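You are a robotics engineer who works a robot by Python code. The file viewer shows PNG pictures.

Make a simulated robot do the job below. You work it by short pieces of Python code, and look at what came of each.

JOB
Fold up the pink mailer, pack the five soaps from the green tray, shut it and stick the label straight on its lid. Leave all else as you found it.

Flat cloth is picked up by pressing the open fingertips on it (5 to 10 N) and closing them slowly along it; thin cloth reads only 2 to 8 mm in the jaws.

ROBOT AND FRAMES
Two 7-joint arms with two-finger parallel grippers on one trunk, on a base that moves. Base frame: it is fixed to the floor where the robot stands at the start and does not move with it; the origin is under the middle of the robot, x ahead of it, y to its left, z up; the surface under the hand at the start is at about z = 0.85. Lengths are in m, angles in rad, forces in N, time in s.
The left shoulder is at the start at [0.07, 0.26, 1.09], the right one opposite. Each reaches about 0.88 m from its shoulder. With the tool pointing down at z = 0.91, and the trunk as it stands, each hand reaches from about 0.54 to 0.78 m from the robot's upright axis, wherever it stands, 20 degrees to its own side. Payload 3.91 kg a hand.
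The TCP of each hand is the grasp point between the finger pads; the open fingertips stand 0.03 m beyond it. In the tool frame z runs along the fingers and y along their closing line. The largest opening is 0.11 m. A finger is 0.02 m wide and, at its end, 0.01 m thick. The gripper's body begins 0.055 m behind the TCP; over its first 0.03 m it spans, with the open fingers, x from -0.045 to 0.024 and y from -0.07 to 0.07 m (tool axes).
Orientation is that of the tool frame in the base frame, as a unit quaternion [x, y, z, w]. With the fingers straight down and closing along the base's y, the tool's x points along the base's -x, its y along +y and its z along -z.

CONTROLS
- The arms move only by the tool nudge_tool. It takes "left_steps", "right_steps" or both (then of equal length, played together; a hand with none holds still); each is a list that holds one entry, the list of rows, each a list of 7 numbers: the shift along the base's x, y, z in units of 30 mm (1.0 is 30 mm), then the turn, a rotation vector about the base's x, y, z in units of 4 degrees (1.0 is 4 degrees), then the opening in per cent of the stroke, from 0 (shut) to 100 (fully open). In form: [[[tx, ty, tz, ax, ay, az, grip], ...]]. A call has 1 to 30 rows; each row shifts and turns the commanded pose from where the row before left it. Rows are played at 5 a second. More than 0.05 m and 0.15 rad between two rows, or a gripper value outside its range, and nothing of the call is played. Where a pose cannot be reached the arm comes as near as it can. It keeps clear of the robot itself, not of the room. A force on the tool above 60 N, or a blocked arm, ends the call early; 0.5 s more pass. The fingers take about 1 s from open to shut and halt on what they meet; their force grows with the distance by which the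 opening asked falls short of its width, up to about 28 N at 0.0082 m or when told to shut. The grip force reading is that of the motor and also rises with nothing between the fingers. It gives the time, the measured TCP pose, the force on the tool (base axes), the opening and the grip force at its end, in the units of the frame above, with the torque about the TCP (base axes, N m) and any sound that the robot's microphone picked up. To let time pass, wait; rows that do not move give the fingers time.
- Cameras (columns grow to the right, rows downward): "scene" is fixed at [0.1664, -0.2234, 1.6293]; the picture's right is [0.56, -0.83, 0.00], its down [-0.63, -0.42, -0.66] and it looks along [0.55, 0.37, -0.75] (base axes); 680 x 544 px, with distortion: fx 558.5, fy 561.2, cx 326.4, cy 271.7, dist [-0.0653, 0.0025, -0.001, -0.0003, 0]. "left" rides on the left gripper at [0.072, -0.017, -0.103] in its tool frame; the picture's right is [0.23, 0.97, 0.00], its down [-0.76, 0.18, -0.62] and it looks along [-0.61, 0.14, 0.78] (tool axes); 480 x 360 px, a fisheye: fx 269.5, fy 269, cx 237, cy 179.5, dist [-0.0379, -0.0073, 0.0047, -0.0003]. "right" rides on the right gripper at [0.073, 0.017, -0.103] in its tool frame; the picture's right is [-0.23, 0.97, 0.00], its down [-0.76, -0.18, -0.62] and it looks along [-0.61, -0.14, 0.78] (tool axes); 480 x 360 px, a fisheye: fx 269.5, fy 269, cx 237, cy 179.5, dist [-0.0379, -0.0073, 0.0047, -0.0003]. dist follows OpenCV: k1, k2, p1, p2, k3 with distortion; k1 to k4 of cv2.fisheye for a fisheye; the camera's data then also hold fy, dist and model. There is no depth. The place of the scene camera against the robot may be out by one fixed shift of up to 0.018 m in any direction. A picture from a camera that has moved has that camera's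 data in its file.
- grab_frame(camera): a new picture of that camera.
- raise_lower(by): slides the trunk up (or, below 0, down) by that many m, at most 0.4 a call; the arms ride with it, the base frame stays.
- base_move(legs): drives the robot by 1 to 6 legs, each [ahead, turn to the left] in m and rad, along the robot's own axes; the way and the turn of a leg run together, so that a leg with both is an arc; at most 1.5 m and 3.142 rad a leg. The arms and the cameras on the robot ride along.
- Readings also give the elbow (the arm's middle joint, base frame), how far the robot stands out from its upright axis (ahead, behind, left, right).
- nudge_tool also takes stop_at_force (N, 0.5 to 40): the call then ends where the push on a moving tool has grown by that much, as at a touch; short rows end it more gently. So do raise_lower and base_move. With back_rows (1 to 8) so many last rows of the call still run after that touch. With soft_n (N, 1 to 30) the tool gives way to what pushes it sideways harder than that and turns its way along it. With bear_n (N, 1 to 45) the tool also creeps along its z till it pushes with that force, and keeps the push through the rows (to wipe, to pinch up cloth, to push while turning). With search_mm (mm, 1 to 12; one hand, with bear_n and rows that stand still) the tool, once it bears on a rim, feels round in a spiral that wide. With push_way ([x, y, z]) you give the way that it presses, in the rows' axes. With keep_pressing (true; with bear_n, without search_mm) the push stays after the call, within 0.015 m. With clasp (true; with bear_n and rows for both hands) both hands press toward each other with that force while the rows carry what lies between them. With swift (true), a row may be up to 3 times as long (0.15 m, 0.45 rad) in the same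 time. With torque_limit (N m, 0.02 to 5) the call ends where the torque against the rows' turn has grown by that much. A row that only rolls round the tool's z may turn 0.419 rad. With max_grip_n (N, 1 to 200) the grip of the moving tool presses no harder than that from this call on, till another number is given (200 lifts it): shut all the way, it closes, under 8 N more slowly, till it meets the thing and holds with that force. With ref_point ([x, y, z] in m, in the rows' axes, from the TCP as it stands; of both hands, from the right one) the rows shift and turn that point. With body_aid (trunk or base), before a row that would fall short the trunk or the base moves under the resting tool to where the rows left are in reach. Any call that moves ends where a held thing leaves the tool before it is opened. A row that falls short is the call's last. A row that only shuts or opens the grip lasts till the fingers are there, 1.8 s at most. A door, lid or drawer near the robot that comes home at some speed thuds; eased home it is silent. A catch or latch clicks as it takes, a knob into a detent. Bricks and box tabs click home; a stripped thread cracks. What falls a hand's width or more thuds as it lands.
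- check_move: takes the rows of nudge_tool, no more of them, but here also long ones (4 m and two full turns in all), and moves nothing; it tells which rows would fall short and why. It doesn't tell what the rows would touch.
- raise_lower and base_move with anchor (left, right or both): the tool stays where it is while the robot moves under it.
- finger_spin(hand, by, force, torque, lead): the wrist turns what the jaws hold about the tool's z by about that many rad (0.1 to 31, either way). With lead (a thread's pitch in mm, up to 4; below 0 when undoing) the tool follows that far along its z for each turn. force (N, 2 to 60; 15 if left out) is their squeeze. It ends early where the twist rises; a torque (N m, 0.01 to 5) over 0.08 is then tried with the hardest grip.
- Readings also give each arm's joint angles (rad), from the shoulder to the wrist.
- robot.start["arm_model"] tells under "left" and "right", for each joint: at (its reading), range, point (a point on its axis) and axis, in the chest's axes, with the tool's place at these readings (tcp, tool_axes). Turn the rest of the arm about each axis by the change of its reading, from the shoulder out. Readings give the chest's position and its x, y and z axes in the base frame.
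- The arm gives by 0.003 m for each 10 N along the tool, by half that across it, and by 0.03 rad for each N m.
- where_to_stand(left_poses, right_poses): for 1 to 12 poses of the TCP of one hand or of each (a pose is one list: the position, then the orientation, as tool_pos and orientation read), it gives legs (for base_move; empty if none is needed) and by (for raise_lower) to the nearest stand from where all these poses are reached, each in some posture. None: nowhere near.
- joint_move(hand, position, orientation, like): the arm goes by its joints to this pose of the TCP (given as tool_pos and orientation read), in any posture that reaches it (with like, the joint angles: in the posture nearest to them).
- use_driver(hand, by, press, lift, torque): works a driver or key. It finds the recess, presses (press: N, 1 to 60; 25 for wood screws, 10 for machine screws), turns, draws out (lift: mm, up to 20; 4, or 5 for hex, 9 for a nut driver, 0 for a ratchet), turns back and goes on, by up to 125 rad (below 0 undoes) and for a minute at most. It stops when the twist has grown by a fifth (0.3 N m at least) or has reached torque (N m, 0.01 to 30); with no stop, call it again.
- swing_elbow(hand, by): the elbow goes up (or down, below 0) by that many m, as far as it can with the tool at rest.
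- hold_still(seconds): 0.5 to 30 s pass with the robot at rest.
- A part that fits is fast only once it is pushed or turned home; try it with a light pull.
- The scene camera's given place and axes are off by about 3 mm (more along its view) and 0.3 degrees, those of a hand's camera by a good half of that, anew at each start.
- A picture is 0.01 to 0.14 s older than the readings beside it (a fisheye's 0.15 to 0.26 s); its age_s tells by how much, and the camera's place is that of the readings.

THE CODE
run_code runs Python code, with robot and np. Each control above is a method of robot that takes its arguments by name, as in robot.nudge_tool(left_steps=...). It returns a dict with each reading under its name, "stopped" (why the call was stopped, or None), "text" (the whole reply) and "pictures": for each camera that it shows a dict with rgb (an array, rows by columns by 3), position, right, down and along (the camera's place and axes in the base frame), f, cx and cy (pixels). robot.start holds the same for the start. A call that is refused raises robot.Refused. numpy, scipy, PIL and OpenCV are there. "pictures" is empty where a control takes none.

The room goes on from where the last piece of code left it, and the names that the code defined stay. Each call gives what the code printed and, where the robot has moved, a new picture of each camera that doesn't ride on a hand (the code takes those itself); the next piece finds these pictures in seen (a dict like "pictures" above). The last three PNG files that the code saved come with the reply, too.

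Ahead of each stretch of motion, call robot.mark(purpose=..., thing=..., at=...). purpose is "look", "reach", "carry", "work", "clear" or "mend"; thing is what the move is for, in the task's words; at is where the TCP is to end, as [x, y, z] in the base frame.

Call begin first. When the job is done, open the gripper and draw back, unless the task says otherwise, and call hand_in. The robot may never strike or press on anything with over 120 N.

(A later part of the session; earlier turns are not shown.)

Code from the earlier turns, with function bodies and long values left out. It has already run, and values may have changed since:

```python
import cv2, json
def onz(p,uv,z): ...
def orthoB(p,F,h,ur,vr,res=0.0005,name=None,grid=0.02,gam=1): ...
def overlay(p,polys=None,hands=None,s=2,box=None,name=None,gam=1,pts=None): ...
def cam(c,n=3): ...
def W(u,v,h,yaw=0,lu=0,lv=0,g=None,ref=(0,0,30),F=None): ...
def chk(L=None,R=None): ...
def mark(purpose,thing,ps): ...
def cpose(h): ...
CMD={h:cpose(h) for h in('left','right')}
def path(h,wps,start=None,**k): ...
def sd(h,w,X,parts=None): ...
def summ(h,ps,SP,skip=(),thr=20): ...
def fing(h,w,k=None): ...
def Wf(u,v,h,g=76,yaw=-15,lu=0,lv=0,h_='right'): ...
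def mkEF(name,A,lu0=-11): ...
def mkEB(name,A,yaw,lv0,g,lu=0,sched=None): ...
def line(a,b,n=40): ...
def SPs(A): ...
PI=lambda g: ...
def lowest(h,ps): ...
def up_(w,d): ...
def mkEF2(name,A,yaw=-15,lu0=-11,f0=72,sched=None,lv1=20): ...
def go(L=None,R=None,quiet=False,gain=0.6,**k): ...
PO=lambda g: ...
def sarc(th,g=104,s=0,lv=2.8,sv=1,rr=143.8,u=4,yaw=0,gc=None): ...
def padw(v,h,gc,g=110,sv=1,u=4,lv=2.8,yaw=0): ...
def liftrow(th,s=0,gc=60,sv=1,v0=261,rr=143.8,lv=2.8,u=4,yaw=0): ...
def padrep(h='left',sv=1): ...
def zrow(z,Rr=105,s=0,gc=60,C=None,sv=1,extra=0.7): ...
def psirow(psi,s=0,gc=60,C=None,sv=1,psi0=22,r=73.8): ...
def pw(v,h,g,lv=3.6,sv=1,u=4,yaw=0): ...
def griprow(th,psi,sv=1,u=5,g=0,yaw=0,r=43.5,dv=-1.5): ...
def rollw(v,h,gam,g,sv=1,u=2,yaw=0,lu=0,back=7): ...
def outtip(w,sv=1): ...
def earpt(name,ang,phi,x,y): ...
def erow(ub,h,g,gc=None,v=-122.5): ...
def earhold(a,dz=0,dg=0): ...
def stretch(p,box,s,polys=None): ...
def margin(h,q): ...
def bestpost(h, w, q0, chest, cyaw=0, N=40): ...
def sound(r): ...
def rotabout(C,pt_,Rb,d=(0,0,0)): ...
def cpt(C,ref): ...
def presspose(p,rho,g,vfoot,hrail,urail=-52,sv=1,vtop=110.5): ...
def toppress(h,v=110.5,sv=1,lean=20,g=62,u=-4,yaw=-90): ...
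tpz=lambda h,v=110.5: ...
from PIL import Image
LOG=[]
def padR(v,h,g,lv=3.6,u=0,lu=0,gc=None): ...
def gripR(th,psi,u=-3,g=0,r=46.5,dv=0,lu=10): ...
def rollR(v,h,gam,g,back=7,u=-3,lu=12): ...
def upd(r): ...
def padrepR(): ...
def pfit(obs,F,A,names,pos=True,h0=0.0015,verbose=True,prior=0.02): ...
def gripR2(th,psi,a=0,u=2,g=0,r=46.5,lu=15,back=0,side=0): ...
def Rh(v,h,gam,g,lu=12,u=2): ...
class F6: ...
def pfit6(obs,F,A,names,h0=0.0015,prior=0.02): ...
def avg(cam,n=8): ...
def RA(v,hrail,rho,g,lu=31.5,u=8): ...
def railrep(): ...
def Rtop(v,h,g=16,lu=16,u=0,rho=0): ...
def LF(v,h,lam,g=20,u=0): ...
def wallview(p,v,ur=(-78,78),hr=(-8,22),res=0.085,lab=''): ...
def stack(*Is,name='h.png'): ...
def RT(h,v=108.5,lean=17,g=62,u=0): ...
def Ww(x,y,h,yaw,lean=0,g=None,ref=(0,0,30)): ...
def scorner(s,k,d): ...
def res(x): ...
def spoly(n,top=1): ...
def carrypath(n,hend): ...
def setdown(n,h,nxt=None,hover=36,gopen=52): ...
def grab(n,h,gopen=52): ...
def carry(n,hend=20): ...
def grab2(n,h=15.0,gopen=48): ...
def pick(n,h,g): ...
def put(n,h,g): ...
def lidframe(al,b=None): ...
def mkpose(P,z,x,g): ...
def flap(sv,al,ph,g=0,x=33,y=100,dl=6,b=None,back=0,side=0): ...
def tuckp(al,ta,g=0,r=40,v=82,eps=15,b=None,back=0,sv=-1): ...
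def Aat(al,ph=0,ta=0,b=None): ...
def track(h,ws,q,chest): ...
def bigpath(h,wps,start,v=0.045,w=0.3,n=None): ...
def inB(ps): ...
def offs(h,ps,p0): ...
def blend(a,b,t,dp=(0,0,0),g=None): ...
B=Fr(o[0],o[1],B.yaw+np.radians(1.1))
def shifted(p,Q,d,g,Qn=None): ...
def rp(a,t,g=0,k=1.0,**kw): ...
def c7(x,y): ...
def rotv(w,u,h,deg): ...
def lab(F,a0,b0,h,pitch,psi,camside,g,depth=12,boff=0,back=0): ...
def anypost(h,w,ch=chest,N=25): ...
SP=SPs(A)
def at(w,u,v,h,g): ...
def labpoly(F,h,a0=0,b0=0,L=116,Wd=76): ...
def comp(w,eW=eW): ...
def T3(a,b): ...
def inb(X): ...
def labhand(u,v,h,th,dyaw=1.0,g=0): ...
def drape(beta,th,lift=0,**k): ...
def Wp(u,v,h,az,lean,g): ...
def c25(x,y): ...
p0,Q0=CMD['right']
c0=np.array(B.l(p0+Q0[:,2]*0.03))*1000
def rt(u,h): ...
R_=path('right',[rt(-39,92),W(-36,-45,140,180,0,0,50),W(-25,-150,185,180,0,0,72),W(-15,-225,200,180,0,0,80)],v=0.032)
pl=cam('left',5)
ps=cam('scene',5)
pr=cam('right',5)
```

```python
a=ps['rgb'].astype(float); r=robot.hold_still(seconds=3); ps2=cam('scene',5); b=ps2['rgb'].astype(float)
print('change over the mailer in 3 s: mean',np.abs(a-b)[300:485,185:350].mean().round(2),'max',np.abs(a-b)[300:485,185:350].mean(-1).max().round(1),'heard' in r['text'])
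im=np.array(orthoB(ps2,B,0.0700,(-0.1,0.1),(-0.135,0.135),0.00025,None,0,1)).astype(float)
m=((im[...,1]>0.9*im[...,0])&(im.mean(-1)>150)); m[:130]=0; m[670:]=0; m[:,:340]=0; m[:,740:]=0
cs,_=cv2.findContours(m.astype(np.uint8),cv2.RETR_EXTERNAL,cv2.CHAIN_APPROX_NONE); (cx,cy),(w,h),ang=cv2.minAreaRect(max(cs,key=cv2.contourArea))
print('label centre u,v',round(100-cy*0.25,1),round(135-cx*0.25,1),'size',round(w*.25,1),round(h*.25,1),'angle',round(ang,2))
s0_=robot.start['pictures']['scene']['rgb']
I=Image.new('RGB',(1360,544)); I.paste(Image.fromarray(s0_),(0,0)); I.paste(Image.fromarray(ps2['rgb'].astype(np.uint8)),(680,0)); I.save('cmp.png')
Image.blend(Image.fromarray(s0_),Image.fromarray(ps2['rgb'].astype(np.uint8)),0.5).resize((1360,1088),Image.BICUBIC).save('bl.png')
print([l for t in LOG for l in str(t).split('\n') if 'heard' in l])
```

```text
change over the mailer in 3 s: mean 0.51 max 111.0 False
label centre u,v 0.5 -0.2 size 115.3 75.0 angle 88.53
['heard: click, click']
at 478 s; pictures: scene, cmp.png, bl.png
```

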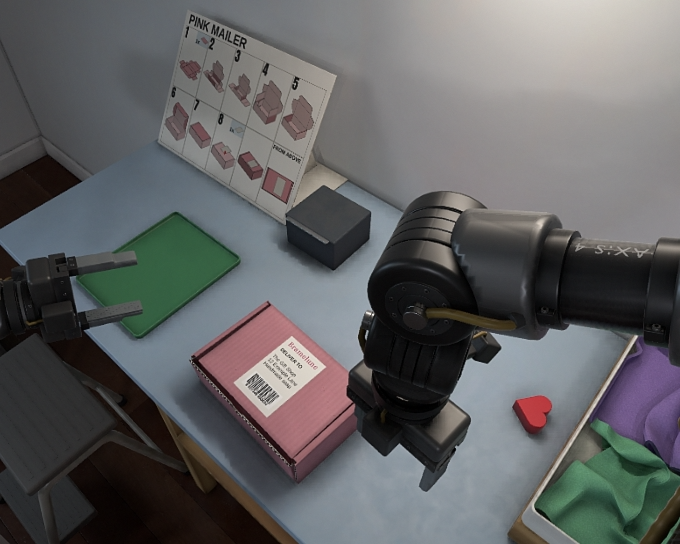

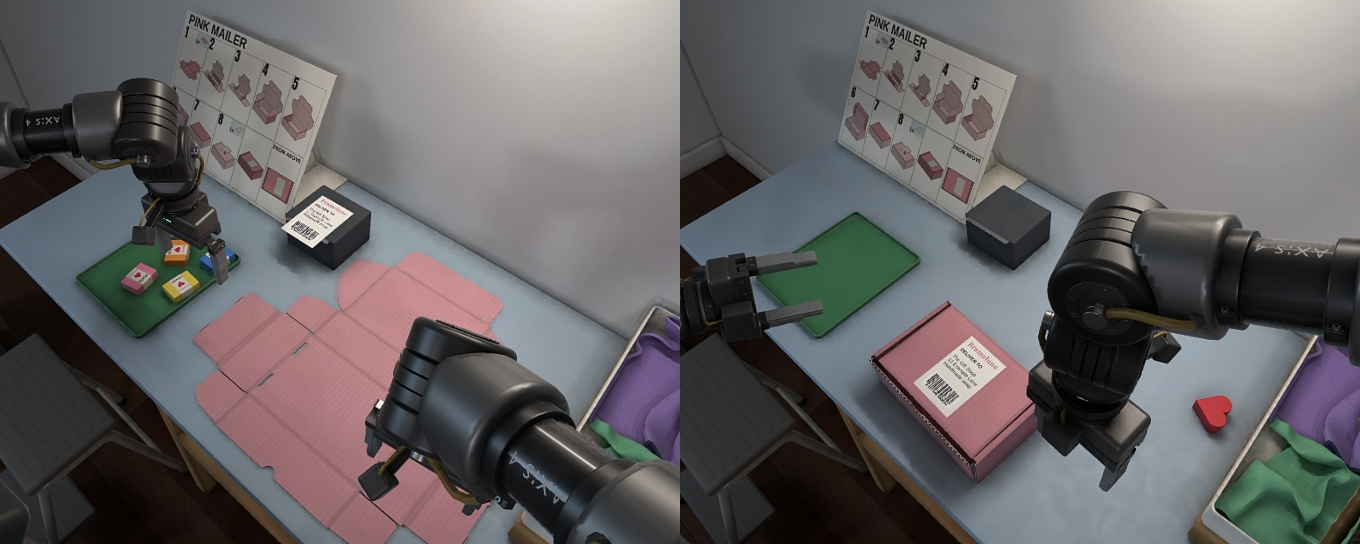

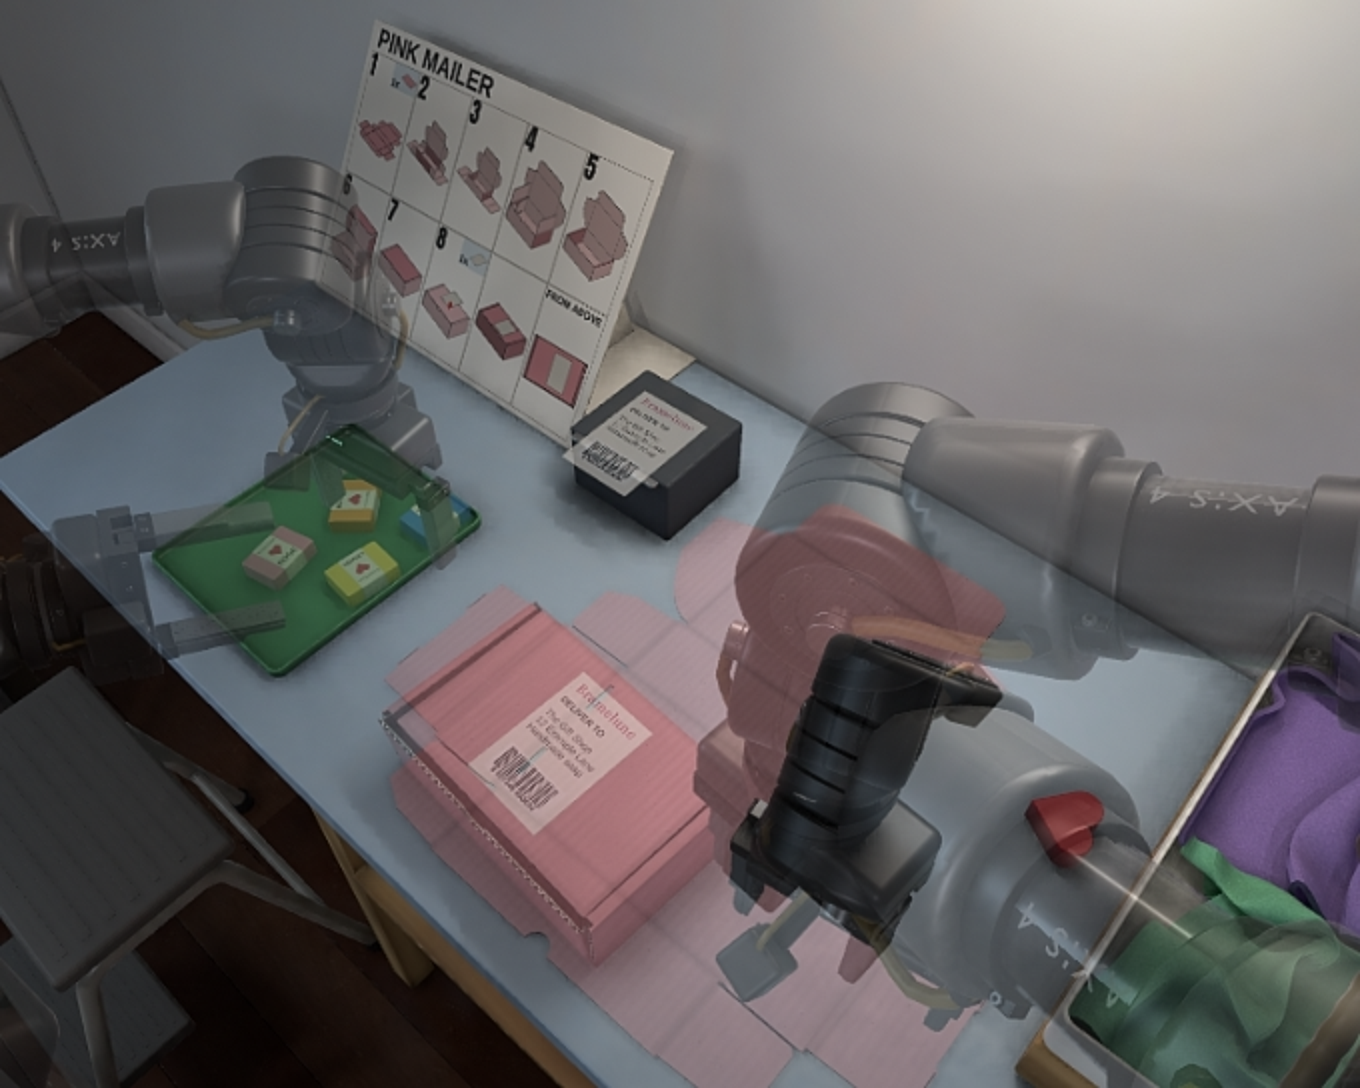

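```python
d=np.abs(a-b).mean(-1)[300:485,185:350]; ys,xs=np.where(d>20); print(len(xs),(xs+185).min(),(xs+185).max(),(ys+300).min(),(ys+300).max(),'max left of col 340',d[:,:155].max().round(1))
sl=onz(ps2,np.array([(299,350),(266,380)]),0.852).mean(0); now=B.w(np.array([0,0.1105,0.002])); print('left slots moved',((now-sl)*1000).round(0))
```

```text
50 346 349 371 395 max left of col 340 6.7
left slots moved [-23.  74.   0.]
at 478 s; pictures: none, as the robot has not moved
```

Request:
hand_in()

```text
Handed in.
```

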